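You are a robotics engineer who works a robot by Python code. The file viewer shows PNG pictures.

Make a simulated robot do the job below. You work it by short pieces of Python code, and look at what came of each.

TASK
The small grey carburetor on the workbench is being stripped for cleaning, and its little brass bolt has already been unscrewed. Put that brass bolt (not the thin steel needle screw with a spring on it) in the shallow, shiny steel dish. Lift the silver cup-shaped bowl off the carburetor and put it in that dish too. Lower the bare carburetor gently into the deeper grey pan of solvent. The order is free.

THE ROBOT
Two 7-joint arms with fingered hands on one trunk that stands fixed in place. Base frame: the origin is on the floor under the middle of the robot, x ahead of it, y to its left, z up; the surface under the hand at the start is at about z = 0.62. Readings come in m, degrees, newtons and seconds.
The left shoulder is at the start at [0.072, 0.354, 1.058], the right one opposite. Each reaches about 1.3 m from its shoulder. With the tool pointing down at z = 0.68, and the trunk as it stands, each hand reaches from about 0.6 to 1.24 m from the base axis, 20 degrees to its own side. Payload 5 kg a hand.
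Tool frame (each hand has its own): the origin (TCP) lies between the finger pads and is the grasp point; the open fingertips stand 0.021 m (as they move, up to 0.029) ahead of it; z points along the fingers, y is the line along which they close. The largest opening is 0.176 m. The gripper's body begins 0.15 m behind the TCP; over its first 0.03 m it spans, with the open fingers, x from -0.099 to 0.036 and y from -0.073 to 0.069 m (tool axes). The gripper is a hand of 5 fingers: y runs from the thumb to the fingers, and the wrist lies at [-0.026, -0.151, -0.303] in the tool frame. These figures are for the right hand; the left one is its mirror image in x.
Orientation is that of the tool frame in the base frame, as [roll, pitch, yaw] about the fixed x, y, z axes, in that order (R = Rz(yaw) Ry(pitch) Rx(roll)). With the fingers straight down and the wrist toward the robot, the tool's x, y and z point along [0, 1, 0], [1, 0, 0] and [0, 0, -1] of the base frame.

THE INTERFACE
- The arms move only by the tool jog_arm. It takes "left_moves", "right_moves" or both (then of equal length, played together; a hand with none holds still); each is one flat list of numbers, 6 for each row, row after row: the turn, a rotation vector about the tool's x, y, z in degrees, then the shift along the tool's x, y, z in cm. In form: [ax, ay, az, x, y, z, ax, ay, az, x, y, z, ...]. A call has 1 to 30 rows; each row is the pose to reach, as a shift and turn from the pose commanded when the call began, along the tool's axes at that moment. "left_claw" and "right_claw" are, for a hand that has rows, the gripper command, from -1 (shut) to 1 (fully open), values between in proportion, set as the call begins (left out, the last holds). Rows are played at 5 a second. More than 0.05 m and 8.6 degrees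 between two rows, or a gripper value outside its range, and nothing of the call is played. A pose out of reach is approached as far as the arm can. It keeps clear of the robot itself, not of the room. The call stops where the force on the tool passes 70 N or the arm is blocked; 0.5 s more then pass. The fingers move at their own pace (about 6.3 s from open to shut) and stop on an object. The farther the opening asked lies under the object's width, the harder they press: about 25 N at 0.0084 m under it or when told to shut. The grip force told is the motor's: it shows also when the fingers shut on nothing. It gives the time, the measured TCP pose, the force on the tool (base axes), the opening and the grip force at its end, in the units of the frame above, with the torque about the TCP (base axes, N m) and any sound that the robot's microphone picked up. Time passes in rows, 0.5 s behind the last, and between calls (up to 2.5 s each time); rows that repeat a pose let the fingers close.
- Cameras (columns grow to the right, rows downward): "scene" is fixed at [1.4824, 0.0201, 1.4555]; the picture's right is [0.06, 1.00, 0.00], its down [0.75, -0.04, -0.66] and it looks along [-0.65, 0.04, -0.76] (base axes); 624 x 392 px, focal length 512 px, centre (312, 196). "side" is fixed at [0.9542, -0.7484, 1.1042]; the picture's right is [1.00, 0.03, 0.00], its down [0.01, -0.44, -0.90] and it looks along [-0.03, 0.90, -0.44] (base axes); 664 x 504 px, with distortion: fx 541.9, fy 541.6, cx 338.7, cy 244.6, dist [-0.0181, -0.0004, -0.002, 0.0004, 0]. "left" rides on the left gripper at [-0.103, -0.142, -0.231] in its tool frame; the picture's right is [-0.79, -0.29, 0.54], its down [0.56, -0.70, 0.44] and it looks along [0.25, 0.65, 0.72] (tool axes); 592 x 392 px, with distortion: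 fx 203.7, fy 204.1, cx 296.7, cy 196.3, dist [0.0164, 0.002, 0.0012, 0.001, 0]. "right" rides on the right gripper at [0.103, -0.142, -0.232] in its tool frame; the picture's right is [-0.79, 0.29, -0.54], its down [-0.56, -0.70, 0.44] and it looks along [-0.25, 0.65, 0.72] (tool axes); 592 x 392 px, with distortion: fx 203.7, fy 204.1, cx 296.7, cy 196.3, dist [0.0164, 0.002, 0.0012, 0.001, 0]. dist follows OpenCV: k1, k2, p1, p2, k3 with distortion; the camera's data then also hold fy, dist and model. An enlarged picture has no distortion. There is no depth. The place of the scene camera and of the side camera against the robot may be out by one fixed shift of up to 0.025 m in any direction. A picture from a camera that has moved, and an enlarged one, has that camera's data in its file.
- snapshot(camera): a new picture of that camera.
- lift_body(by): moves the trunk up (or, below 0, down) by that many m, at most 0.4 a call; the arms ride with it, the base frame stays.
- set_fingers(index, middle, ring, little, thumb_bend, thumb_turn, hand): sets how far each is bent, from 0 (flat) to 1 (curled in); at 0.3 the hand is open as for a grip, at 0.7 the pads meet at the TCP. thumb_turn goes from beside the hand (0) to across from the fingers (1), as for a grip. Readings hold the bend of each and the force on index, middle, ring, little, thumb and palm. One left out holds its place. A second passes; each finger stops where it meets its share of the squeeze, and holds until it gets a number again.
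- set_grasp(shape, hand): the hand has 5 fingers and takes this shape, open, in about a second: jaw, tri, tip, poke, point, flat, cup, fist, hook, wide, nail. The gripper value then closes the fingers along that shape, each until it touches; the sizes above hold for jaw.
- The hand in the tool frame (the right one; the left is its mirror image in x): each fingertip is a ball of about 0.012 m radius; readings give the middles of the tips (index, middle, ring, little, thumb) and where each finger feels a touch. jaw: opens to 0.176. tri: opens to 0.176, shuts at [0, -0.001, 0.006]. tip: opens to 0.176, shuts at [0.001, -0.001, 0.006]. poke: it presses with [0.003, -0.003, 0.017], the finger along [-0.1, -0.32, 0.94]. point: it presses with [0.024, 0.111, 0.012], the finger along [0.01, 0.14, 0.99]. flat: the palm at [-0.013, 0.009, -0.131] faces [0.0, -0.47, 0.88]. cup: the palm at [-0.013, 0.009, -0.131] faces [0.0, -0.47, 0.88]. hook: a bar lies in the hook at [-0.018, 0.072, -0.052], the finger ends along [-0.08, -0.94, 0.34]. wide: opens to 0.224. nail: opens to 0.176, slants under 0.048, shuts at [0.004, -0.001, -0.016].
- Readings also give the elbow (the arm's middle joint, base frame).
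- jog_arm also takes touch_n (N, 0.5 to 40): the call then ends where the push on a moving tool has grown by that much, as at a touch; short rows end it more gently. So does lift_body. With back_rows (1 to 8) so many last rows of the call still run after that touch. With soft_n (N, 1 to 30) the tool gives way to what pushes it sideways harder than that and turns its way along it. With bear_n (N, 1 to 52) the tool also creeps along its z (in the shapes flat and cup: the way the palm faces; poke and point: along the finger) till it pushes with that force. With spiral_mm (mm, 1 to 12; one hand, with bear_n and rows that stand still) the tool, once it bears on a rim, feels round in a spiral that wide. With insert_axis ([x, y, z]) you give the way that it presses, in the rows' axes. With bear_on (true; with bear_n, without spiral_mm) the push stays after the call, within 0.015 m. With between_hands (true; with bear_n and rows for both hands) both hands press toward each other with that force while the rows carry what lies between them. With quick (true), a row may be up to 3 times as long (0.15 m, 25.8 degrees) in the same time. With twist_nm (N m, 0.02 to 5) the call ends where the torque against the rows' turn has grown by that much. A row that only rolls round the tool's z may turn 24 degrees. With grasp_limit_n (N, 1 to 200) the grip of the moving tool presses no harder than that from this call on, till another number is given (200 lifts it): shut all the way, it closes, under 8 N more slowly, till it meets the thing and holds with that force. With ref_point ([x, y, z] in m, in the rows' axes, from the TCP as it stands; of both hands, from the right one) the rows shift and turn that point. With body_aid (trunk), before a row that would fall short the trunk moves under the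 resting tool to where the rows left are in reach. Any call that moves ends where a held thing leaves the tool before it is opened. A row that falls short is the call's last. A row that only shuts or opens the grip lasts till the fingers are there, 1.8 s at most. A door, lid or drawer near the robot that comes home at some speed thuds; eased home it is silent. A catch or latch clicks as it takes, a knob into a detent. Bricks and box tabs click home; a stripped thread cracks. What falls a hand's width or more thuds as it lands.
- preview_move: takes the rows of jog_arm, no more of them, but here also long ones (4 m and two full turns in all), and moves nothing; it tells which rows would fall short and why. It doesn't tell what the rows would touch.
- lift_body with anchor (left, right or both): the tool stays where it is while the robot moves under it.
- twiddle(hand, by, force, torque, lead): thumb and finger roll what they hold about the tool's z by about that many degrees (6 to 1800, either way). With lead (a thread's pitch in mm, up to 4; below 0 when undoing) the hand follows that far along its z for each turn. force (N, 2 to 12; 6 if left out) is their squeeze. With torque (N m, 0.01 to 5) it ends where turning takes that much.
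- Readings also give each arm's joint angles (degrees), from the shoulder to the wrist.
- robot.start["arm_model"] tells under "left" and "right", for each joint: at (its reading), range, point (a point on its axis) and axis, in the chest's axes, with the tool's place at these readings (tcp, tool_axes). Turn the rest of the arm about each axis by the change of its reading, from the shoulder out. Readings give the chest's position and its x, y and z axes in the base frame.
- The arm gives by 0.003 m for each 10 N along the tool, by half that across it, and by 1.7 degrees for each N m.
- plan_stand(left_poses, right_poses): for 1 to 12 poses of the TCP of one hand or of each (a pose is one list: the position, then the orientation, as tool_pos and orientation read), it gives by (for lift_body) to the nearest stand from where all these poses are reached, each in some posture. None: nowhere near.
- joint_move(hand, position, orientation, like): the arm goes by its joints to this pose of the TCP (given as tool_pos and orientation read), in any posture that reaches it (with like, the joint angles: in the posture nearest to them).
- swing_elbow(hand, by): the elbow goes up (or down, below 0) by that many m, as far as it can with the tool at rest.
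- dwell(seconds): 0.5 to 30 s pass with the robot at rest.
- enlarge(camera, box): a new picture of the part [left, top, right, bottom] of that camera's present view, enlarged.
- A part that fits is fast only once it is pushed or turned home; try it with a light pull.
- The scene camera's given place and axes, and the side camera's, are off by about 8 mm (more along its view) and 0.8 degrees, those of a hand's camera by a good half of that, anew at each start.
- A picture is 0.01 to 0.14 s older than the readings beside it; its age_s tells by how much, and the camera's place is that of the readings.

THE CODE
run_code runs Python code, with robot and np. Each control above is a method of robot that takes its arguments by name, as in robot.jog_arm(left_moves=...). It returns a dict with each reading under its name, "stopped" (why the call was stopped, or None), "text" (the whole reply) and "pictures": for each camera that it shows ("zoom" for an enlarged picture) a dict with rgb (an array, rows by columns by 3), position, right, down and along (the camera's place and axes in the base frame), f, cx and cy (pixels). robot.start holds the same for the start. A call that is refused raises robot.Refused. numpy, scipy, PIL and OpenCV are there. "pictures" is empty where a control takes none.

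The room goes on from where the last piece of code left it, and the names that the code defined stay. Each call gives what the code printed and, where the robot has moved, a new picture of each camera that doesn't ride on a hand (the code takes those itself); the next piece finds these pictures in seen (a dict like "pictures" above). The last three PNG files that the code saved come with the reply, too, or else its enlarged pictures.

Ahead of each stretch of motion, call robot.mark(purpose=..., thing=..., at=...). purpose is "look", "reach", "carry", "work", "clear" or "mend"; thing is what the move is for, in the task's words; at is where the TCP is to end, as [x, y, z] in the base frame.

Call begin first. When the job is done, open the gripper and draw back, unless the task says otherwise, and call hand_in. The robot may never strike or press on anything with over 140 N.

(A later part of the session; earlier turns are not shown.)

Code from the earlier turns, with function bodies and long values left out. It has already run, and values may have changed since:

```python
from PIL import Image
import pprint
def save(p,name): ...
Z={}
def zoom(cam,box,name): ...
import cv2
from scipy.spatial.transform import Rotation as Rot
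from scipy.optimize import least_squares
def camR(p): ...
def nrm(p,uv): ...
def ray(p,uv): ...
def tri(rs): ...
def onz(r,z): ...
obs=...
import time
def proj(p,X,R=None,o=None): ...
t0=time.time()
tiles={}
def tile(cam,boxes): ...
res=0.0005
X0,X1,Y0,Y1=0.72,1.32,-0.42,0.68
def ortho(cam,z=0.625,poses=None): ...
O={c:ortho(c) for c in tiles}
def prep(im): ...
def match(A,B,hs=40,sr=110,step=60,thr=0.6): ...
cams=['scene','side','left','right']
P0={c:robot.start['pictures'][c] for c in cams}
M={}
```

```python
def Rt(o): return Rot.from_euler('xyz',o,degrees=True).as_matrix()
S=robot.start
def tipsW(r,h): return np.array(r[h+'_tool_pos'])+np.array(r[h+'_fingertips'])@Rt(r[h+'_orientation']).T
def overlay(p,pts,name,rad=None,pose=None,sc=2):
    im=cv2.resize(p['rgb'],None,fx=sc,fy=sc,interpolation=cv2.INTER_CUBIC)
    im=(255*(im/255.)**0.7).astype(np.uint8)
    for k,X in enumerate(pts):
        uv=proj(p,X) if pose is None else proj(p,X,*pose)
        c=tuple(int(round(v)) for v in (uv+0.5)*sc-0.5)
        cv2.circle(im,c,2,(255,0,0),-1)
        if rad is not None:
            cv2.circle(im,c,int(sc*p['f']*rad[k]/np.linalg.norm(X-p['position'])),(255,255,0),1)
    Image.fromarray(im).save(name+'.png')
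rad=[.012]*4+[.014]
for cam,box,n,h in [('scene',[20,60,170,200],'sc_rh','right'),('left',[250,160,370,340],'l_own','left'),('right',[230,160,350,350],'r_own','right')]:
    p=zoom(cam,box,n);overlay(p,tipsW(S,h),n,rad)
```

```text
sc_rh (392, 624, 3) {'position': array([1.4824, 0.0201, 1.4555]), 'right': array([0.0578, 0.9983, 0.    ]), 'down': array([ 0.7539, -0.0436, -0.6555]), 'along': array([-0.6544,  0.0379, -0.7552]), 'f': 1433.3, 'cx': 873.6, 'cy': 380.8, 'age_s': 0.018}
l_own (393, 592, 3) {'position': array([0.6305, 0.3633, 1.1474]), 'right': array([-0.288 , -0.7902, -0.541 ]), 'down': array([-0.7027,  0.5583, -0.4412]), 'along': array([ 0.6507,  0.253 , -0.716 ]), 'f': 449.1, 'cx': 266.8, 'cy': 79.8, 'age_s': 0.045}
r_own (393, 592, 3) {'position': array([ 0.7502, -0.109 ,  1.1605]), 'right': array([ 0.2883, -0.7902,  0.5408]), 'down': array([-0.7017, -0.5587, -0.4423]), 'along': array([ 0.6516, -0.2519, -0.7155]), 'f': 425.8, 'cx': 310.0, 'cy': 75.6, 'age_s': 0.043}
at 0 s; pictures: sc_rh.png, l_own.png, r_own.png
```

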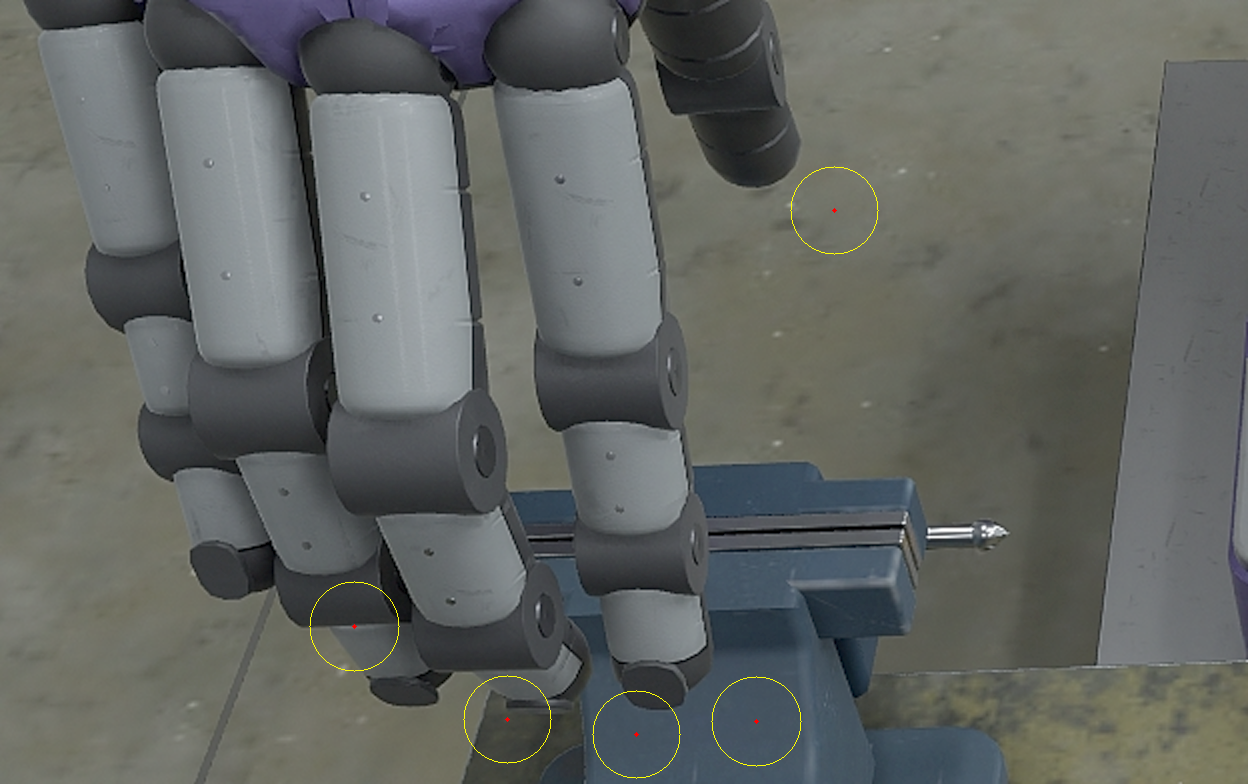

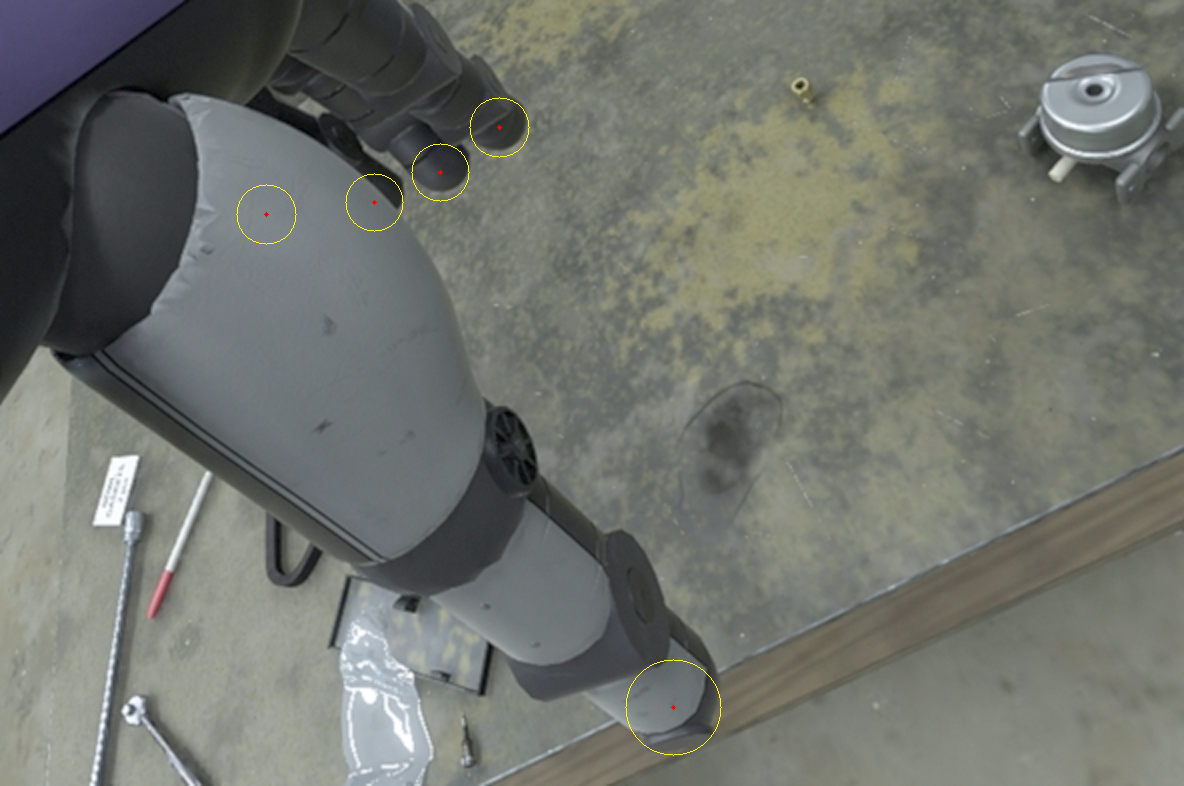

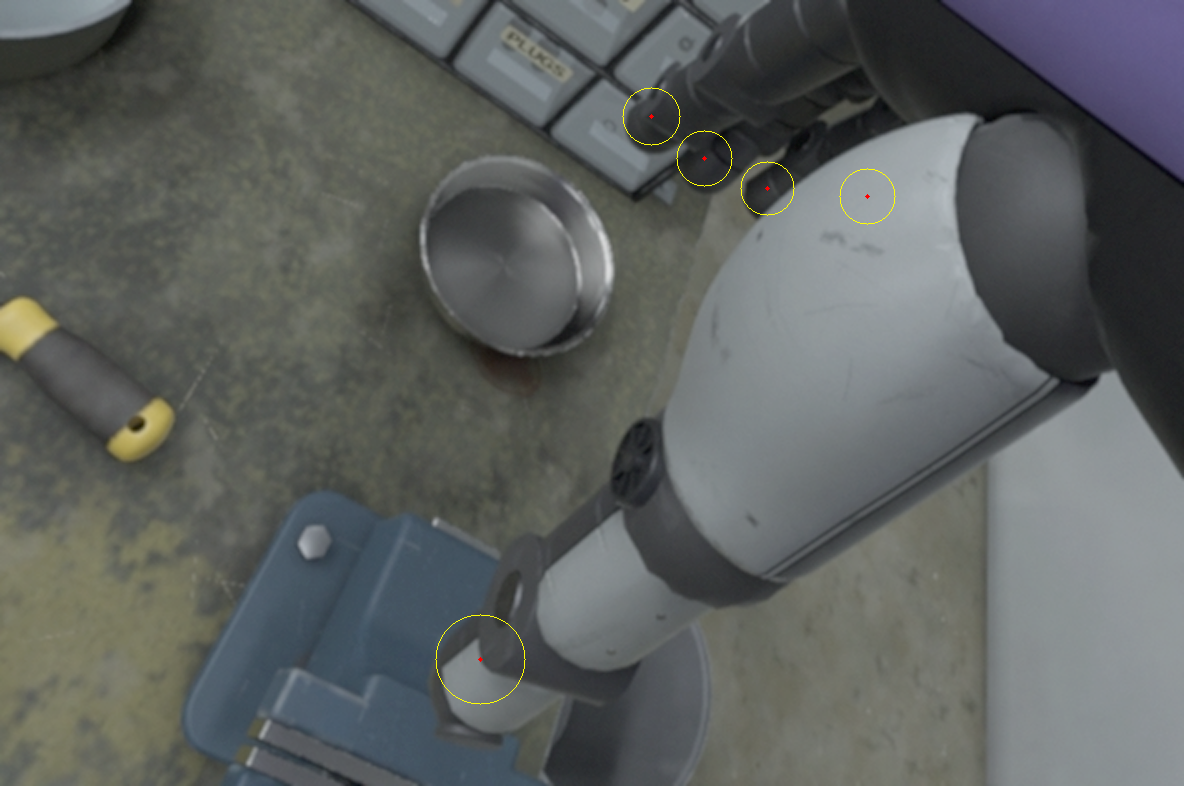

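```python
TL,TR=tipsW(S,'left'),tipsW(S,'right')
def camof(n): return {'sc':'scene','sd':'side','l':'left','r':'right'}[n.split('_')[0]]
anch=[('sc_rh',(376,69.3),TR[4],1),('sc_rh',(330,326),TR[0],1),('sc_rh',(271,330),TR[1],1.5),
('sc_lh',(272,97),TL[4],1),('sc_lh',(382,330),TL[0],1),('sc_lh',(441,330),TL[1],1.5),
('sd_thumb',(260,359),TR[4],0.7),('sd_fing',(335,195),TR[3],1),('sd_fing',(338,365),TR[2],1),
('l_own',(248.3,60.3),TL[0],1),('l_own',(219.8,81.8),TL[1],1),('l_own',(334,346),TL[4],1.5),
('r_own',(327.3,60.3),TR[0],1),('r_own',(352.3,82.8),TR[1],1),('r_own',(243,337.3),TR[4],1.5)]
def poses_of(x):
    out={}
    for i,c in enumerate(cams):
        sh=x[24:27] if i<2 else 0
        out[c]=(Rot.from_rotvec(x[6*i:6*i+3]).as_matrix()@camR(P0[c]),P0[c]['position']+x[6*i+3:6*i+6]+sh)
    return out
def cray(n,uv,ps):
    R,o=ps[camof(n)];d=R@nrm(Z[n],uv);return o,d/np.linalg.norm(d)
def fres(x,verbose=False):
    ps=poses_of(x);z=x[27];r=[]
    for i,c in enumerate(cams):
        r+=list(x[6*i:6*i+3]/np.radians(0.6 if i<2 else 0.35))+list(x[6*i+3:6*i+6]/(0.007 if i<2 else 0.0035))
    r+=list(x[24:27]/0.014)
    for (a,b),(da,db) in M.items():
        A=da@ps[a][0].T;B=db@ps[b][0].T
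        XA=ps[a][1]+A*((z-ps[a][1][2])/A[:,2])[:,None];XB=ps[b][1]+B*((z-ps[b][1][2])/B[:,2])[:,None]
        e=(XA-XB)[:,:2]
        if verbose: print(a,b,np.sqrt((e**2).mean(0))*1000)
        r+=list(e.ravel()/0.001)
    for n,uv,X,s in anch:
        o,d=cray(n,uv,ps);e=(X-o)-d*((X-o)@d)
        if verbose: print(n,e*1000)
        r+=list(e/(0.001*s))
    for k,v in obs.items():
        rs=[cray(n,uv,ps) for n,uv in v];X,ee=tri(rs)
        if verbose: print(k,X,ee)
        for o,d in rs: r+=list(((X-o)-d*((X-o)@d))/0.0005)
    return np.array(r)
x0=np.zeros(28);x0[27]=0.625
sol=least_squares(fres,x0,loss='soft_l1',x_scale=0.01)
fres(sol.x,True);print(np.degrees(sol.x[:24].reshape(4,6)[:,:3]),sol.x[:24].reshape(4,6)[:,3:],sol.x[24:])
cov=np.linalg.inv(sol.jac.T@sol.jac);print(np.sqrt(np.diag(cov))[27])
PS=poses_of(sol.x);ZT=sol.x[27]
```

```text
scene side [0.1661 0.198 ]
scene left [0.1803 0.1393]
scene right [0.1396 0.1515]
side left [0.2622 0.2355]
side right [0.2268 0.2417]
left right [0.1648 0.2046]
sc_rh [ 0.2912  0.494  -0.6278]
sc_rh [-0.013   0.1929 -0.0754]
sc_rh [ 0.9939 -0.9049 -0.4812]
sc_lh [-0.8271  1.0563  2.1304]
sc_lh [-0.6168 -0.5037  0.315 ]
sc_lh [-0.0793  0.0853  0.1636]
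sd_thumb [-0.2424 -0.087  -0.0409]
sd_fing [ 1.5788 -0.2083 -0.2743]
sd_fing [0.2754 0.2549 0.8143]
l_own [-0.2651 -0.377  -0.4195]
l_own [-0.2982 -0.0904 -0.3522]
l_own [2.2517 0.6975 0.7102]
r_own [-0.8419 -0.0944 -0.8291]
r_own [ 0.2131 -0.5139  0.476 ]
r_own [-0.0564  1.218  -0.546 ]
bolt [1.003  0.3455 0.6453] [0.3, 0.2, 0.5, 0.2]
hole [0.8703 0.2305 0.6804] [0.3, 0.2, 0.3]
dish [ 1.0781 -0.2441  0.6329] [0.3, 0.3]
[[ 0.3702 -0.3605  0.0651]
 [-0.4116 -0.2416  0.2429]
 [-0.3992 -0.2372  0.3955]
 [-0.0842 -0.2642  0.3054]] [[ 0.0023  0.0031 -0.0018]
 [-0.0022 -0.0005 -0.0006]
 [-0.0063 -0.0004  0.003 ]
 [ 0.0014  0.0012 -0.0018]] [ 0.0004  0.0131 -0.0131  0.6201]
0.0005480396424551118
at 0 s; pictures: none, as the robot has not moved
```

```python
def fitcirc(pts,x0):
    def f(x):
        return [np.linalg.norm(onz(cray(n,uv,PS),x[2])[:2]-x[:2])-x[3] for n,l in pts.items() for uv in l]
    s=least_squares(f,x0);return s.x,np.abs(s.fun).max()
print('dish rim',fitcirc({'sd_dish':[(66,200),(280,51),(591,265),(375,407),(150,76),(500,122),(170,346),(520,375)],'r_dish':[(164,180),(272,69),(422,228),(312,337)]},[1.08,-.24,.66,.07]))
print('dish floor',fitcirc({'sd_dish':[(270,149),(533,325),(101,250),(420,188)],'r_dish':[(255,110),(377,235),(174,165),(330,142),(340,310)]},[1.08,-.24,.63,.06]))
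print('pan rim out',fitcirc({'sd_pan':[(77,168),(300,73),(591,199),(360,290)],'sc_pan':[(109,185),(290,28),(490,205),(312,364)],'r_cb':[(294,165),(415,82),(478,291)]},[1.05,.1,.68,.09]))
print('pan rim in',fitcirc({'sd_pan':[(93,168),(300,82),(574,199),(360,283)],'sc_pan':[(121,185),(290,38),(477,205),(312,353)],'r_cb':[(306,165),(415,90),(478,284)]},[1.05,.1,.68,.09]))
print('pan floor',fitcirc({'sd_pan':[(310,210),(160,243),(480,256)],'sc_pan':[(140,240),(285,115),(443,262),(400,167)],'r_cb':[(337,218),(440,151),(585,240)]},[1.05,.1,.63,.07]))
print('pan liquid',fitcirc({'sd_pan':[(300,177),(126,221),(522,237)],'sc_pan':[(200,108),(280,86),(347,98),(445,190),(137,188)],'r_cb':[(333,174),(478,133),(567,179)]},[1.05,.1,.65,.08]))
zoom('left',[400,165,455,208],'l_carb')
zoom('scene',[60,270,190,335],'sc_dish')
zoom('left',[490,0,592,60],'l_dish')
```

```text
dish rim (array([ 1.078 , -0.243 ,  0.6619,  0.0748]), np.float64(0.0005559513452432774))
dish floor (array([ 1.0783, -0.2432,  0.632 ,  0.0627]), np.float64(0.0012139498570712531))
pan rim out (array([1.0564, 0.1307, 0.691 , 0.0887]), np.float64(0.0007983024236118408))
pan rim in (array([1.0563, 0.1308, 0.6901, 0.0829]), np.float64(0.001010025758396288))
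pan floor (array([1.0574, 0.1302, 0.6409, 0.0723]), np.float64(0.0031589199934331513))
pan liquid (array([1.0569, 0.1307, 0.6531, 0.0787]), np.float64(0.0009661653959897321))
l_carb (393, 592, 3) {'position': array([0.6305, 0.3633, 1.1474]), 'right': array([-0.288 , -0.7902, -0.541 ]), 'down': array([-0.7027,  0.5583, -0.4412]), 'along': array([ 0.6507,  0.253 , -0.716 ]), 'f': 1873.6, 'cx': -895.3, 'cy': 286.0, 'age_s': 0.045}
sc_dish (392, 624, 3) {'position': array([1.4824, 0.0201, 1.4555]), 'right': array([0.0578, 0.9983, 0.    ]), 'down': array([ 0.7539, -0.0436, -0.6555]), 'along': array([-0.6544,  0.0379, -0.7552]), 'f': 2457.2, 'cx': 1209.6, 'cy': -315.2, 'age_s': 0.018}
l_dish (393, 592, 3) {'position': array([0.6305, 0.3633, 1.1474]), 'right': array([-0.288 , -0.7902, -0.541 ]), 'down': array([-0.7027,  0.5583, -0.4412]), 'along': array([ 0.6507,  0.253 , -0.716 ]), 'f': 1281.2, 'cx': -1174.5, 'cy': 1202.8, 'age_s': 0.045}
at 0 s; pictures: l_carb.png, sc_dish.png, l_dish.png
```

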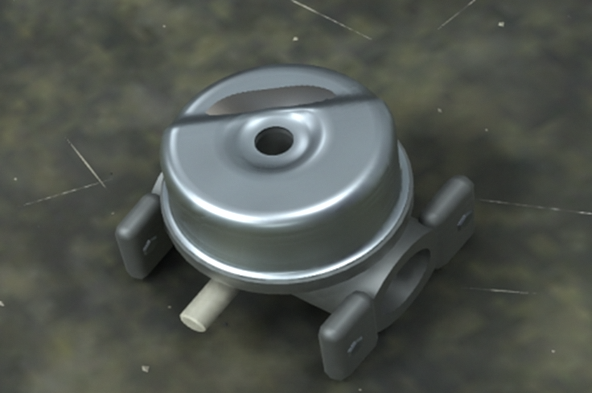

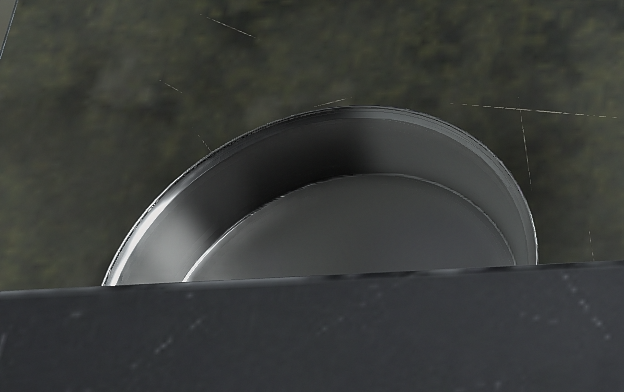

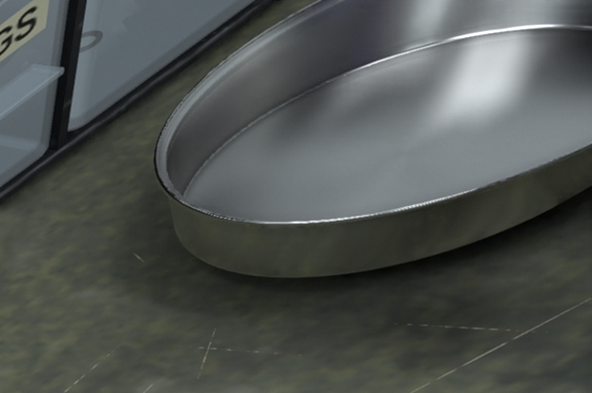

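```python
for c,n in zip(cams,['sc_0','sd_0','l_0','r_0']): Z[n]=P0[c]
def T(*a): return tri([cray(n,uv,PS) for n,uv in a])
print('leg +x -y top',T(('sc_carb',(266,300)),('sd_carb',(459,323))))
print('leg +x +y top',T(('sc_carb',(381,262)),('l_carb',(136,213))))
print('leg -x -y top',T(('sc_carb',(176,167)),('sd_carb',(227,353)),('l_carb',(449,198))))
print('leg -x +y top',T(('sd_carb',(186,288)),('l_carb',(346,313))))
print('nipple end',T(('sc_carb',(387,186)),('l_carb',(193,322))))
print('bore -x',T(('sd_carb',(201,372)),('l_carb',(407,279))))
print('leg foot',onz(cray('sd_carb',(237,467),PS),ZT),onz(cray('sd_carb',(467,435),PS),ZT),onz(cray('l_carb',(337,378),PS),ZT),onz(cray('sc_carb',(240,366),PS),ZT))
print('bowl lip',fitcirc({'sd_carb':[(205,270),(320,311),(438,266),(250,301),(400,298)],'sc_carb':[(191,190),(290,267),(374,200),(215,238),(350,246)],'l_carb':[(160,200),(275,281),(411,180),(360,259),(200,259)]},[.87,.23,.66,.027]))
print('bowl top',fitcirc({'sd_carb':[(216,175),(320,132),(260,141),(370,138)],'sc_carb':[(210,135),(290,81),(240,95),(350,101)],'l_carb':[(162,150),(270,222),(395,135),(350,200),(195,200)]},[.87,.23,.68,.024]))
def width(n,a,b,X):
    o,d1=cray(n,a,PS);o,d2=cray(n,b,PS);return np.linalg.norm(d1-d2)*np.linalg.norm(np.array(X)-o)
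print('bowl dia',width('sd_carb',(215,230),(427,230),[.87,.23,.67]),'lip',width('sd_carb',(205,270),(438,270),[.87,.23,.66]))
def zon(n,uv,xy):
    o,d=cray(n,uv,PS);t=((np.array(xy)-o[:2])@d[:2])/(d[:2]@d[:2]);return (o+t*d)
for v in (222,302,311,318,343): print(v,zon('sd_carb',(322,v),[.8723,.2305-(.025 if v<305 else .0275)]))
print('bolt w',width('sd_bolt',(287,270),(363,270),[1.003,.3455,.64]),width('sc_bolt',(284,199),(340,209),[1.003,.3455,.64]),width('sd_bolt',(297,325),(349,325),[1.003,.3455,.64]))
for v in (247,305): print(zon('sd_bolt',(323,v),[1.003,.3455-.005]))
print('bolt foot',onz(cray('sc_bolt',(295,248),PS),ZT))
print('cab top corner',T(('sc_0',(325,311)),('sd_0',(533,109)),('r_0',(229.5,47))))
print('cab bottom',onz(cray('sd_0',(504,283),PS),ZT),onz(cray('sd_0',(592,473),PS),ZT),onz(cray('r_dish',(452,132),PS),ZT))
print('vise',T(('sc_0',(162,144)),('sd_0',(176,305))),T(('sc_0',(160,166)),('sd_0',(218,307))))
print('handle',T(('r_dish',(391,38)),('sd_0',(561,413))))
zoom('side',[490,90,664,300],'sd_cab')
zoom('right',[190,25,370,215],'r_cab')
zoom('scene',[452,264,476,286],'sc_bolt2')
```

```text
leg +x -y top (array([0.9031, 0.2215, 0.6476]), [0.5, 0.5])
leg +x +y top (array([0.8901, 0.2581, 0.6475]), [0.1, 0.1])
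leg -x -y top (array([0.8503, 0.2022, 0.6471]), [0.2, 0.4, 0.4])
leg -x +y top (array([0.8373, 0.2383, 0.6473]), [0.1, 0.1])
nipple end (array([0.8575, 0.2659, 0.6428]), [0.6, 0.6])
bore -x (array([0.8425, 0.2191, 0.6344]), [0.0, 0.0])
leg foot [0.8527 0.198  0.6201] [0.9054 0.2172 0.6201] [0.8348 0.2443 0.6201] [0.9065 0.2165 0.6201]
bowl lip (array([0.8706, 0.2302, 0.6583, 0.0275]), np.float64(0.0006850785088704861))
bowl top (array([0.8704, 0.2301, 0.6815, 0.0239]), np.float64(0.001299080370402897))
bowl dia 0.04965234167280311 lip 0.054797944824432135
222 [0.8729 0.2056 0.6795]
302 [0.8726 0.2055 0.6594]
311 [0.8728 0.203  0.6582]
318 [0.8728 0.203  0.6564]
343 [0.8726 0.203  0.6501]
bolt w 0.0113309469728438 0.011358352161356233 0.007756468129345397
[1.0026 0.3405 0.6448]
[1.003  0.3405 0.6355]
bolt foot [1.0029 0.3461 0.6201]
cab top corner (array([1.2083, 0.0706, 0.9159]), [0.3, 0.3, 0.3])
cab bottom [1.2079 0.0717 0.6201] [ 1.2081 -0.325   0.6201] [ 1.2094 -0.3272  0.6201]
vise (array([ 0.7441, -0.21  ,  0.746 ]), [1.3, 1.3]) (array([ 0.7947, -0.2077,  0.7409]), [1.7, 1.7])
handle (array([ 1.2025, -0.2558,  0.6486]), [12.6, 12.6])
sd_cab (504, 664, 3) {'position': array([ 0.9542, -0.7484,  1.1042]), 'right': array([0.9995, 0.0316, 0.    ]), 'down': array([ 0.0139, -0.4395, -0.8981]), 'along': array([-0.0284,  0.8977, -0.4398]), 'f': 1292.7, 'cx': -169.7, 'cy': 370.2, 'age_s': 0.019}
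r_cab (393, 592, 3) {'position': array([ 0.7502, -0.109 ,  1.1605]), 'right': array([ 0.2883, -0.7902,  0.5408]), 'down': array([-0.7017, -0.5587, -0.4423]), 'along': array([ 0.6516, -0.2519, -0.7155]), 'f': 425.1, 'cx': 330.6, 'cy': 353.5, 'age_s': 0.043}
sc_bolt2 (392, 624, 3) {'position': array([1.4824, 0.0201, 1.4555]), 'right': array([0.0578, 0.9983, 0.    ]), 'down': array([ 0.7539, -0.0436, -0.6555]), 'along': array([-0.6544,  0.0379, -0.7552]), 'f': 8190.6, 'cx': -2120.0, 'cy': -1068.0, 'age_s': 0.018}
at 0 s; pictures: sd_cab.png, r_cab.png, sc_bolt2.png
```

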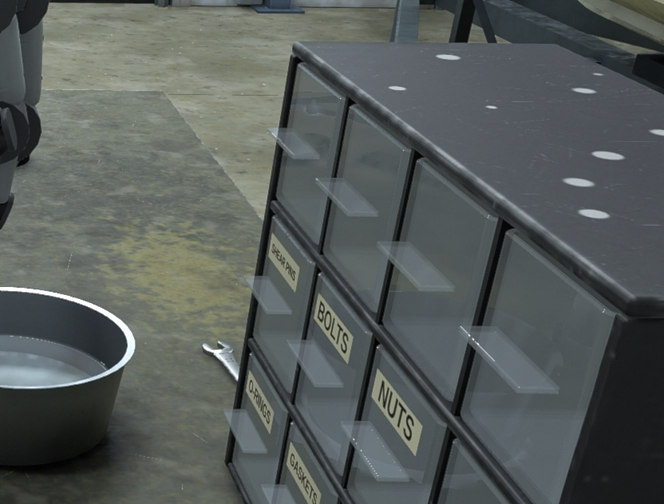

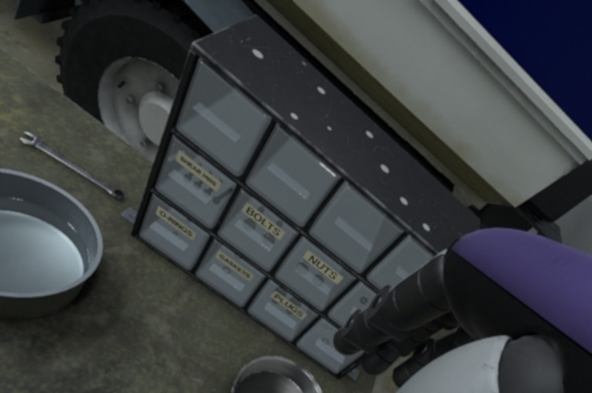

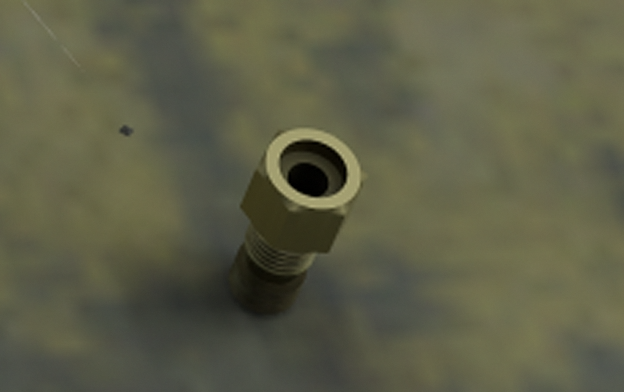

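```python
BOLT=np.array([1.003,0.3457,0.6404]);CARB=np.array([0.8704,0.2302]);DISH=np.array([1.078,-0.243]);PAN=np.array([1.0564,0.1307])
for uv,z in [((241,208),.6355),((275,250),.6355),((330,252),.6355),((255,170),.6445),((289,210),.6445),((343,212),.6445),((364,178),.6445)]:
    X=onz(cray('sc_bolt2',uv,PS),z);d=X[:2]-BOLT[:2];print(X,np.linalg.norm(d),np.degrees(np.arctan2(d[1],d[0])))
print(onz(cray('sc_bolt2',(313.5,168),PS),.6453))
def ori(psi,tilt=0,side=0):
    # psi: heading of tool y; tilt>0: fingers lean forward (wrist farther back)
    R0=np.array([[0,1,0],[1,0,0],[0,0,-1.]]).T
    return (Rot.from_euler('z',psi,degrees=True)*Rot.from_euler('y',-tilt,degrees=True)*Rot.from_euler('x',side,degrees=True)).as_matrix()@R0
def eul(R): return Rot.from_matrix(R).as_euler('xyz',degrees=True)
def pose(p,R): return [float(v) for v in list(p)+list(eul(R))]
def ps(h,l):
    try:
        r=robot.plan_stand(**{h+'_poses':l});return r['text']
    except robot.Refused as e: return 'refused '+str(e)
for psi in (0,20,35,50):
    print('R bolt',psi,ps('right',[pose([1.003,.3457,.646],ori(psi)),pose([1.003,.3457,.73],ori(psi))]))
for psi in (0,-20,-35,-50):
    print('L dish',psi,ps('left',[pose([1.06,-.215,.658],ori(psi)),pose([1.06,-.215,.72],ori(psi))]))
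```

```text
[1.0019 0.34   0.6355] 0.005809108015102725 -100.71708685356738
[1.0076 0.3425 0.6355] 0.005618088248845829 -34.56489542184883
[1.0082 0.3487 0.6355] 0.006030856434338823 30.108893304665163
[1.0024 0.3394 0.6445] 0.006308458262784652 -95.04330752168616
[1.0079 0.342  0.6445] 0.006131121156715195 -37.45483566117272
[1.0084 0.348  0.6445] 0.00592301803383517 23.1003426092675
[1.0041 0.3515 0.6445] 0.005954060425169578 78.94087172198344
[1.003  0.3458 0.6453]
R bolt 0 by: None
R bolt 20 by: None
R bolt 35 by: None
R bolt 50 by: None
L dish 0 by: None
L dish -20 by: None
L dish -35 by: None
L dish -50 by: None
at 0 s; pictures: scene, side
```

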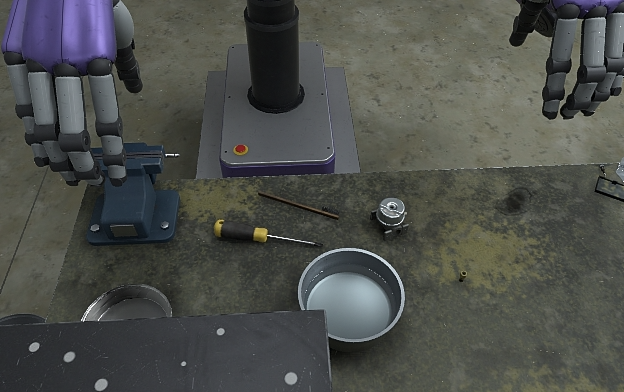

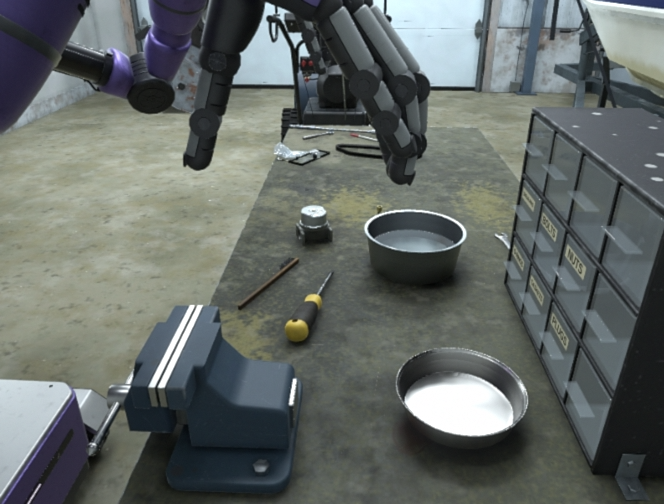

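```python
AM=robot.start['arm_model']
def chest(r): return np.array(r['chest position']),np.array(r['chest axes']).T
def fk(h,q,ch,allp=False):
    m=AM[h];R=np.eye(3);t=np.zeros(3);pts=[]
    for i in range(7):
        a=np.array(m['axis'][i]);a/=np.linalg.norm(a);p=np.array(m['point'][i])
        pts.append(ch[0]+ch[1]@(R@p+t))
        Ri=Rot.from_rotvec(a*np.radians(q[i]-m['at'][i])).as_matrix()
        t=R@(p-Ri@p)+t;R=R@Ri
    P=ch[0]+ch[1]@(R@np.array(m['tcp'])+t);Q=ch[1]@R@np.array(m['tool_axes']).T
    return (P,Q,np.array(pts)) if allp else (P,Q)
CH=chest(S)
for h in ('left','right'):
    P,Q,pts=fk(h,S[h+'_joint angles'],CH,True);print(h,P,eul(Q));print(pts)
def ik(h,p,R,q0,ch):
    lo,hi=np.array(AM[h]['range']).T
    def f(q):
        P,Q=fk(h,q,ch);return np.r_[(P-p)*1000,np.degrees(Rot.from_matrix(Q@R.T).as_rotvec())*5,(q-q0)*0.003]
    s=least_squares(f,np.clip(q0,lo+1,hi-1),bounds=(lo,hi));return s.x,np.linalg.norm(s.fun[:6])
for h,p,psis in (('left',[1.065,-.22,.655],(-15,-30,-45)),('right',[1.003,.3457,.646],(20,35,53))):
  for psi in psis:
    for tilt in (0,10,20,30):
        q,e=ik(h,np.array(p),ori(psi,tilt),np.array(S[h+'_joint angles']),CH)
        print(h,psi,tilt,q.round(0),round(e,1),ps(h,[pose(p,ori(psi,tilt))]))
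```

```text
left [0.7587 0.4657 0.9283] [179.3023   0.0115  90.0395]
[[0.0719 0.268  1.058 ]
 [0.0719 0.3537 1.058 ]
 [0.1645 0.4478 0.9871]
 [0.4059 0.6615 0.8476]
 [0.4908 0.6198 0.9666]
 [0.6043 0.4918 1.2291]
 [0.6379 0.4918 1.1856]]
right [ 0.8776 -0.2115  0.9425] [179.1851   0.0111  90.0266]
[[ 0.0719 -0.2688  1.0579]
 [ 0.0719 -0.3545  1.058 ]
 [ 0.204  -0.3829  0.9934]
 [ 0.5296 -0.4337  0.8714]
 [ 0.6148 -0.3743  0.9823]
 [ 0.7227 -0.2378  1.243 ]
 [ 0.7564 -0.2378  1.1996]]
left -15 0 [ 94. -23. -90.  15.  66. -47.  32.] 27.6 by: None
left -15 10 [ 84. -23. -50.  23.  18. -49.  33.] 0.0 by: None
left -15 20 [ 73. -17. -48.  43.   1. -50.  40.] 0.0 by: None
left -15 30 [ 67. -14. -50.  52. -12. -45.  49.] 0.0 by: -0.1
left -30 0 [ 94. -23. -90.  11.  81. -43.   7.] 27.8 by: None
left -30 10 [ 83. -22. -37.  23.  24. -46.   6.] 0.0 by: None
left -30 20 [ 72. -15. -42.  44.  18. -43.  14.] 0.0 by: -0.1
left -30 30 [ 65. -12. -42.  53.  10. -35.  18.] 0.0 by: -0.2
left -45 0 [ 94. -22. -88.   9.  95. -43. -18.] 36.9 by: None
left -45 10 [ 90. -22. -49.   9.  61. -40. -25.] 6.4 by: -0.2
left -45 20 [ 75. -16. -32.  36.  39. -42. -20.] 0.0 by: -0.2
left -45 30 [ 67. -11. -34.  46.  43. -34. -22.] 0.0 by: -0.2
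right 20 0 [ 92. -23. -90.  28.  57. -47.  43.] 52.1 by: None
right 20 10 [ 90. -23. -90.  31.  45. -44.  51.] 24.2 by: None
right 20 20 [ 88. -23. -90.  33.  29. -43.  62.] 0.1 by: -0.2
right 20 30 [ 67. -23. -54.  44. -15. -43.  53.] 0.0 by: -0.2
right 35 0 [ 93. -23. -90.  25.  71. -42.  20.] 48.4 by: None
right 35 10 [ 91. -23. -90.  25.  65. -36.  23.] 16.1 by: None
right 35 20 [ 74. -23. -48.  36.  18. -39.  17.] 0.0 by: -0.2
right 35 30 [ 66. -20. -46.  47.   6. -33.  22.] 0.0 by: -0.2
right 53 0 [ 93. -23. -90.  20.  90. -40. -12.] 55.4 by: None
right 53 10 [ 91. -23. -90.  18.  96. -33. -18.] 24.8 by: None
right 53 20 [ 83. -23. -54.  20.  66. -33. -27.] 0.0 by: -0.2
right 53 30 [ 68. -22. -29.  37.  45. -33. -35.] 0.0 by: -0.2
at 0 s; pictures: scene, side
```

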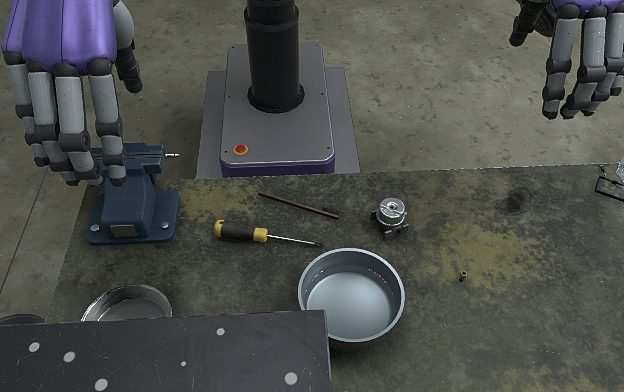

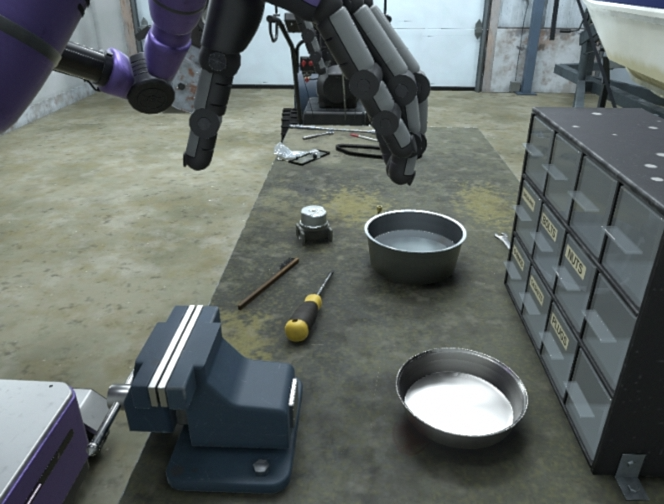

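```python
t0=time.time()
for psi in (0,10,20,35):
    for tilt in (0,5):
        print('R bowl',psi,tilt,ps('right',[pose([.8704,.2302,.677],ori(psi,tilt)),pose([.8704,.2302,.74],ori(psi,tilt))]),ik('right',np.array([.8704,.2302,.677]),ori(psi,tilt),np.array(S['right_joint angles']),CH)[0].round(0))
for psi in (0,20):
    print('R dish',psi,ps('right',[pose([1.078,-.26,.655],ori(psi)),pose([1.078,-.26,.74],ori(psi))]))
for psi in (-20,0,20):
    print('L pan',psi,ps('left',[pose([1.056,.131,.67],ori(psi)),pose([1.056,.131,.77],ori(psi))]),'R pan',ps('right',[pose([1.056,.131,.67],ori(psi)),pose([1.056,.131,.77],ori(psi))]))
print(time.time()-t0)
for psi in (-35,-20,-7,10):
    for tilt,side in ((10,0),(15,0),(0,-15),(0,-30),(10,-15),(10,-30),(20,-15),(20,-30)):
        p=[1.065,-.215,.657]
        q,e=ik('left',np.array(p),ori(psi,tilt,side),np.array(S['left_joint angles']),CH)
        print(psi,tilt,side,q.round(0),round(e,1),ps('left',[pose(p,ori(psi,tilt,side))]))
```

```text
R bowl 0 0 by: -0.2 [ 69. -20. -48.  63.   3. -91.  51.]
R bowl 0 5 by: -0.2 [ 67. -19. -51.  67.  -1. -90.  54.]
R bowl 10 0 by: -0.2 [ 68. -18. -47.  65.   7. -87.  42.]
R bowl 10 5 by: -0.2 [ 66. -16. -50.  71.   4. -85.  44.]
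R bowl 20 0 by: -0.2 [ 68. -16. -46.  67.  12. -84.  32.]
R bowl 20 5 by: -0.2 [ 65. -14. -48.  72.   9. -81.  34.]
R bowl 35 0 by: -0.2 [ 68. -15. -43.  67.  21. -80.  15.]
R bowl 35 5 by: -0.2 [ 65. -12. -45.  72.  19. -76.  17.]
R dish 0 by: -0.2
R dish 20 by: -0.2
L pan -20 by: -0.2 R pan by: None
L pan 0 by: -0.2 R pan by: None
L pan 20 by: -0.2 R pan by: None
3.417222261428833
-35 10 0 [ 83. -21. -34.  22.  29. -46.  -4.] 0.0 by: -0.2
-35 15 0 [ 77. -17. -38.  36.  27. -45.   1.] 0.0 by: -0.2
-35 0 -15 [ 93. -19. -77.   9.  94. -44. -10.] 38.0 by: None
-35 0 -30 [ 88. -18. -27.   9.  60. -49. -16.] 52.1 by: None
-35 10 -15 [ 90. -19. -58.   9.  81. -40. -19.] 9.1 by: -0.2
-35 10 -30 [ 89. -15. -75.   9. 118. -41. -28.] 29.6 by: None
-35 20 -15 [ 74. -16. -25.  33.  44. -42. -18.] 0.0 by: -0.2
-35 20 -30 [ 86. -14. -64.   9. 120. -38. -43.] 11.7 by: -0.2
-20 10 0 [ 82. -22. -42.  27.  15. -50.  24.] 0.0 by: None
-20 15 0 [ 76. -18. -44.  38.  11. -50.  28.] 0.0 by: -0.1
-20 0 -15 [ 93. -21. -80.   9.  83. -43.  12.] 18.2 by: None
-20 0 -30 [ 90. -18. -62.   9.  86. -42.   2.] 18.8 by: None
-20 10 -15 [ 78. -18. -33.  31.  27. -47.  14.] 0.0 by: -0.2
-20 10 -30 [ 78. -17. -20.  25.  42. -44.  -1.] 0.0 by: -0.2
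-20 20 -15 [ 69. -13. -35.  46.  21. -42.  18.] 0.0 by: -0.2
-20 20 -30 [ 68. -14. -23.  40.  43. -39.  -2.] 0.0 by: -0.2
-7 10 0 [ 93. -23. -90.  20.  48. -48.  52.] 0.8 by: -0.2
-7 15 0 [ 79. -22. -49.  33.   1. -55.  47.] 0.0 by: None
-7 0 -15 [ 94. -23. -89.   9.  78. -43.  34.] 7.4 by: None
-7 0 -30 [ 81. -19. -26.  23.  31. -47.  26.] 0.0 by: -0.2
-7 10 -15 [ 76. -18. -38.  37.  13. -51.  38.] 0.0 by: -0.2
-7 10 -30 [ 70. -15. -29.  42.  24. -45.  30.] 0.0 by: -0.2
-7 20 -15 [ 68. -14. -41.  50.   3. -47.  44.] 0.0 by: -0.1
-7 20 -30 [ 63. -13. -30.  51.  18. -38.  30.] 0.0 by: -0.2
10 10 0 [ 92. -23. -90.  25.  37. -59.  73.] 25.5 by: None
10 15 0 [ 91. -23. -90.  27.  30. -60.  78.] 18.2 by: None
10 0 -15 [ 94. -23. -90.  16.  60. -50.  64.] 6.0 by: None
10 0 -30 [ 74. -18. -34.  39.  12. -54.  58.] 0.0 by: -0.2
10 10 -15 [ 77. -21. -45.  35.   1. -58.  64.] 0.0 by: None
10 10 -30 [ 67. -16. -36.  49.   2. -51.  62.] 0.0 by: -0.2
10 20 -15 [ 71. -18. -50.  45. -10. -57.  71.] 0.0 by: None
10 20 -30 [ 62. -15. -39.  55. -10. -45.  66.] 0.0 by: -0.1
at 0 s; pictures: scene, side
```

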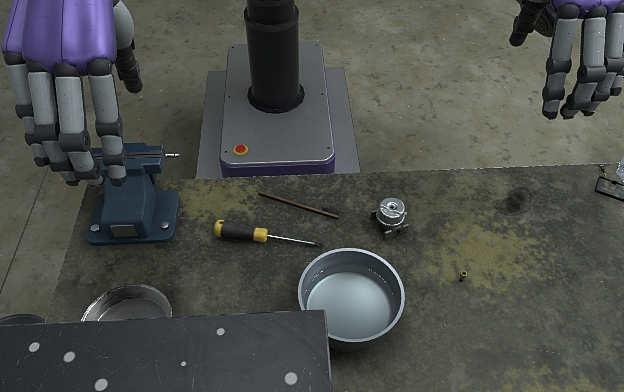

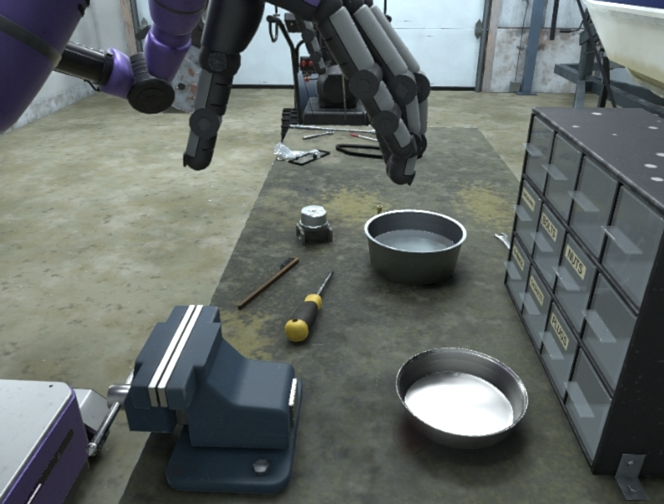

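```python
print(robot.plan_stand(right_poses=[pose([1.078,-.26,.655],ori(0))]))
print(robot.plan_stand(right_poses=[pose([1.078,-.26,.74],ori(0))]))
print(robot.plan_stand(right_poses=[pose([0.9,-.3,.70],ori(0))]))
CMD={h:(np.array(S[h+'_tool_pos']),Rt(S[h+'_orientation'])) for h in ('left','right')}
def rows_for(h,poses,base=None):
    p0,R0=CMD[h] if base is None else base;out=[]
    for p,R in poses:
        out+=list(np.degrees(Rot.from_matrix(R0.T@R).as_rotvec()))+list(100*R0.T@(np.array(p)-p0))
    return [float(v) for v in out]
def prev(**k):
    try: return robot.preview_move(**{h+'_moves':rows_for(h,v) for h,v in k.items()})
    except robot.Refused as e: return {'text':'refused '+str(e)}
print(prev(right=[([1.078,-.26,.74],ori(0)),([1.078,-.26,.655],ori(0))]))
print(prev(right=[([.87,.23,.76],ori(20)),([.87,.23,.677],ori(20))]))
print(prev(right=[([.87,.23,.76],ori(20)),([.87,.23,.677],ori(20))],left=[([.8,.7,.8],ori(0))]*2))
print(prev(left=[([1.003,.3457,.74],ori(-7)),([1.003,.3457,.646],ori(-7))]))
print(prev(left=[([1.056,.131,.77],ori(-20)),([1.056,.131,.67],ori(-20))]))
print(prev(left=[([1.003,.3457,.74],ori(-7)),([1.065,-.215,.74],ori(-20,20)),([1.065,-.215,.657],ori(-20,20))],right=[([.8,-.6,.85],ori(0))]*3))
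```

```text
{'stopped': None, 'text': 'by: -0.2', 'by': -0.2, 'pictures': {}}
{'stopped': None, 'text': 'by: -0.2', 'by': -0.2, 'pictures': {}}
{'stopped': None, 'text': 'by: 0.0', 'by': 0.0, 'pictures': {}}
{'stopped': None, 'text': 'every row is in reach\nright fingertips at the last pose, as now bent (base frame): [[1.175, -0.25, 0.65], [1.175, -0.28, 0.649], [1.176, -0.309, 0.656], [1.173, -0.336, 0.688], [0.974, -0.261, 0.652]]', 'every row is in reach': '', 'right fingertips at the last pose, as now bent (base frame)': [[1.175, -0.25, 0.65], [1.175, -0.28, 0.649], [1.176, -0.309, 0.656], [1.173, -0.336, 0.688], [0.974, -0.261, 0.652]], 'pictures': {}}
{'stopped': None, 'text': 'every row is in reach\nright fingertips at the last pose, as now bent (base frame): [[0.957, 0.274, 0.673], [0.968, 0.246, 0.672], [0.978, 0.219, 0.679], [0.985, 0.192, 0.711], [0.772, 0.195, 0.675]]', 'every row is in reach': '', 'right fingertips at the last pose, as now bent (base frame)': [[0.957, 0.274, 0.673], [0.968, 0.246, 0.672], [0.978, 0.219, 0.679], [0.985, 0.192, 0.711], [0.772, 0.195, 0.675]], 'pictures': {}}
{'stopped': None, 'text': 'every row is in reach\nleft fingertips at the last pose, as now bent (base frame): [[0.899, 0.688, 0.796], [0.899, 0.718, 0.795], [0.9, 0.747, 0.802], [0.897, 0.774, 0.834], [0.698, 0.699, 0.797]]\nright fingertips at the last pose, as now bent (base frame): [[0.957, 0.274, 0.673], [0.968, 0.246, 0.672], [0.978, 0.219, 0.679], [0.985, 0.192, 0.711], [0.772, 0.195, 0.675]]', 'every row is in reach': '', 'left fingertips at the last pose, as now bent (base frame)': [[0.899, 0.688, 0.796], [0.899, 0.718, 0.795], [0.9, 0.747, 0.802], [0.897, 0.774, 0.834], [0.698, 0.699, 0.797]], 'right fingertips at the last pose, as now bent (base frame)': [[0.957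, 0.274, 0.673], [0.968, 0.246, 0.672], [0.978, 0.219, 0.679], [0.985, 0.192, 0.711], [0.772, 0.195, 0.675]], 'pictures': {}}
{'stopped': None, 'text': 'every row is in reach\nleft fingertips at the last pose, as now bent (base frame): [[1.101, 0.322, 0.642], [1.105, 0.352, 0.641], [1.109, 0.381, 0.648], [1.11, 0.408, 0.68], [0.903, 0.357, 0.644]]', 'every row is in reach': '', 'left fingertips at the last pose, as now bent (base frame)': [[1.101, 0.322, 0.642], [1.105, 0.352, 0.641], [1.109, 0.381, 0.648], [1.11, 0.408, 0.68], [0.903, 0.357, 0.644]], 'pictures': {}}
{'stopped': None, 'text': 'every row is in reach\nleft fingertips at the last pose, as now bent (base frame): [[1.147, 0.086, 0.666], [1.157, 0.115, 0.665], [1.168, 0.142, 0.672], [1.174, 0.168, 0.704], [0.962, 0.165, 0.668]]', 'every row is in reach': '', 'left fingertips at the last pose, as now bent (base frame)': [[1.147, 0.086, 0.666], [1.157, 0.115, 0.665], [1.168, 0.142, 0.672], [1.174, 0.168, 0.704], [0.962, 0.165, 0.668]], 'pictures': {}}
{'stopped': None, 'text': 'every row is in reach\nleft fingertips at the last pose, as now bent (base frame): [[1.153, -0.258, 0.688], [1.164, -0.23, 0.687], [1.172, -0.202, 0.694], [1.168, -0.172, 0.723], [0.979, -0.183, 0.62]]\nright fingertips at the last pose, as now bent (base frame): [[0.897, -0.59, 0.845], [0.897, -0.62, 0.844], [0.898, -0.649, 0.851], [0.895, -0.676, 0.883], [0.696, -0.601, 0.847]]', 'every row is in reach': '', 'left fingertips at the last pose, as now bent (base frame)': [[1.153, -0.258, 0.688], [1.164, -0.23, 0.687], [1.172, -0.202, 0.694], [1.168, -0.172, 0.723], [0.979, -0.183, 0.62]], 'right fingertips at the last pose, as now bent (base frame)': [[0.897, -0.59, 0.845], [0.897, -0.62, 0.844], [0.898, -0.649, 0.851], [0.895, -0.676, 0.883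], [0.696, -0.601, 0.847]], 'pictures': {}}
at 0 s; pictures: scene, side
```

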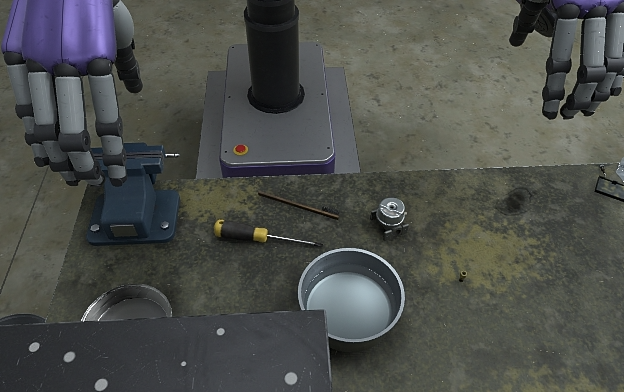

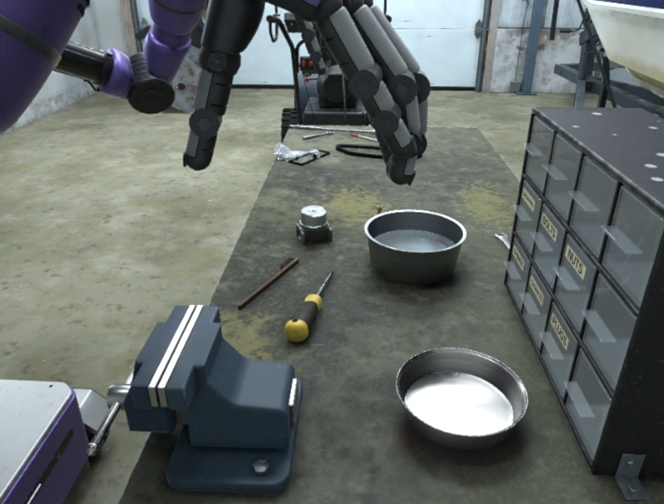

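```python
for h in ('left','right'):
    r=robot.preview_move(**{h+'_moves':[0.]*6});print(np.array(r[h+' fingertips at the last pose, as now bent (base frame)'])-tipsW(S,h))
for psi in (-7,-20,-30):
    for tilt,side in ((0,0),(5,0),(10,0),(15,0),(5,-10),(10,-10)):
        r=prev(left=[([1.003,.3457,.74],ori(-7)),([1.07,-.215,.72],ori(psi,tilt,side)),([1.07,-.215,.657],ori(psi,tilt,side))],right=[([.8,-.6,.85],ori(0))]*3)
        print(psi,tilt,side,r['text'].split('left fingertips')[0][:300])
```

```text
[[ 0.0001 -0.0005  0.0017]
 [-0.0003 -0.0012  0.0021]
 [ 0.0003 -0.0009  0.0014]
 [ 0.0005 -0.0012  0.0016]
 [ 0.0005 -0.0005  0.0004]]
[[-0.0028 -0.0019  0.0015]
 [-0.0034 -0.0017  0.0027]
 [-0.0025 -0.0017  0.0019]
 [-0.0028 -0.0022  0.0021]
 [-0.0024 -0.0024  0.0009]]
-7 0 0 left hand would fall short: row 2, 3 (row 2: joint 2 at its end (1 is at the shoulder); short by 0.064 m and 0.0 degrees; no clear posture reaches the last pose from here; with body_aid the robot looks for a place from which the rows are in reach)

-7 5 0 left hand would fall short: row 2, 3 (row 2: joint 2 at its end (1 is at the shoulder); short by 0.029 m and 0.0 degrees; the last pose is in reach with the trunk moved by -0.2 m; with body_aid the robot looks for a place from which the rows are in reach)

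-7 10 0 left hand would fall short: row 3 (row 3: joint 2 at its end (1 is at the shoulder); short by 0.021 m and 0.0 degrees; the last pose is in reach with the trunk moved by -0.2 m; with body_aid the robot looks for a place from which the rows are in reach)

-7 15 0 every row is in reach

-7 5 -10 left hand would fall short: row 3 (row 3: joint 2 at its end (1 is at the shoulder); short by 0.007 m and 0.0 degrees; the last pose is in reach with the trunk moved by -0.05 m; with body_aid the robot looks for a place from which the rows are in reach)

-7 10 -10 every row is in reach

-20 0 0 left hand would fall short: row 2, 3 (row 2: joint 2 at its end (1 is at the shoulder); short by 0.06 m and 1.0 degrees; the last pose is in reach with the trunk moved by -0.15 m; with body_aid the robot looks for a place from which the rows are in reach)

-20 5 0 left hand would fall short: row 2, 3 (row 2: joint 2 at its end (1 is at the shoulder); short by 0.018 m and 0.0 degrees; the last pose is in reach with the trunk moved by -0.05 m; with body_aid the robot looks for a place from which the rows are in reach)

-20 10 0 every row is in reach

-20 15 0 every row is in reach

-20 5 -10 left hand would fall short: row 2, 3 (row 2: joint 2 at its end (1 is at the shoulder); short by 0.008 m and 0.0 degrees; the last pose is in reach with the trunk moved by -0.05 m; with body_aid the robot looks for a place from which the rows are in reach)

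-20 10 -10 every row is in reach

-30 0 0 left hand would fall short: row 2, 3 (row 2: the arm is stretched; short by 0.065 m and 3.0 degrees; the last pose is in reach with the trunk moved by -0.15 m; with body_aid the robot looks for a place from which the rows are in reach)

-30 5 0 left hand would fall short: row 2, 3 (row 2: joint 2 at its end (1 is at the shoulder); short by 0.023 m and 1.0 degrees; the last pose is in reach with the trunk moved by -0.1 m; with body_aid the robot looks for a place from which the rows are in reach)

-30 10 0 every row is in reach

-30 15 0 every row is in reach

-30 5 -10 left hand would fall short: row 2, 3 (row 2: the arm is stretched; short by 0.032 m and 1.0 degrees; the last pose is in reach with the trunk moved by -0.1 m; with body_aid the robot looks for a place from which the rows are in reach)

-30 10 -10 every row is in reach
at 0 s; pictures: scene, side
```

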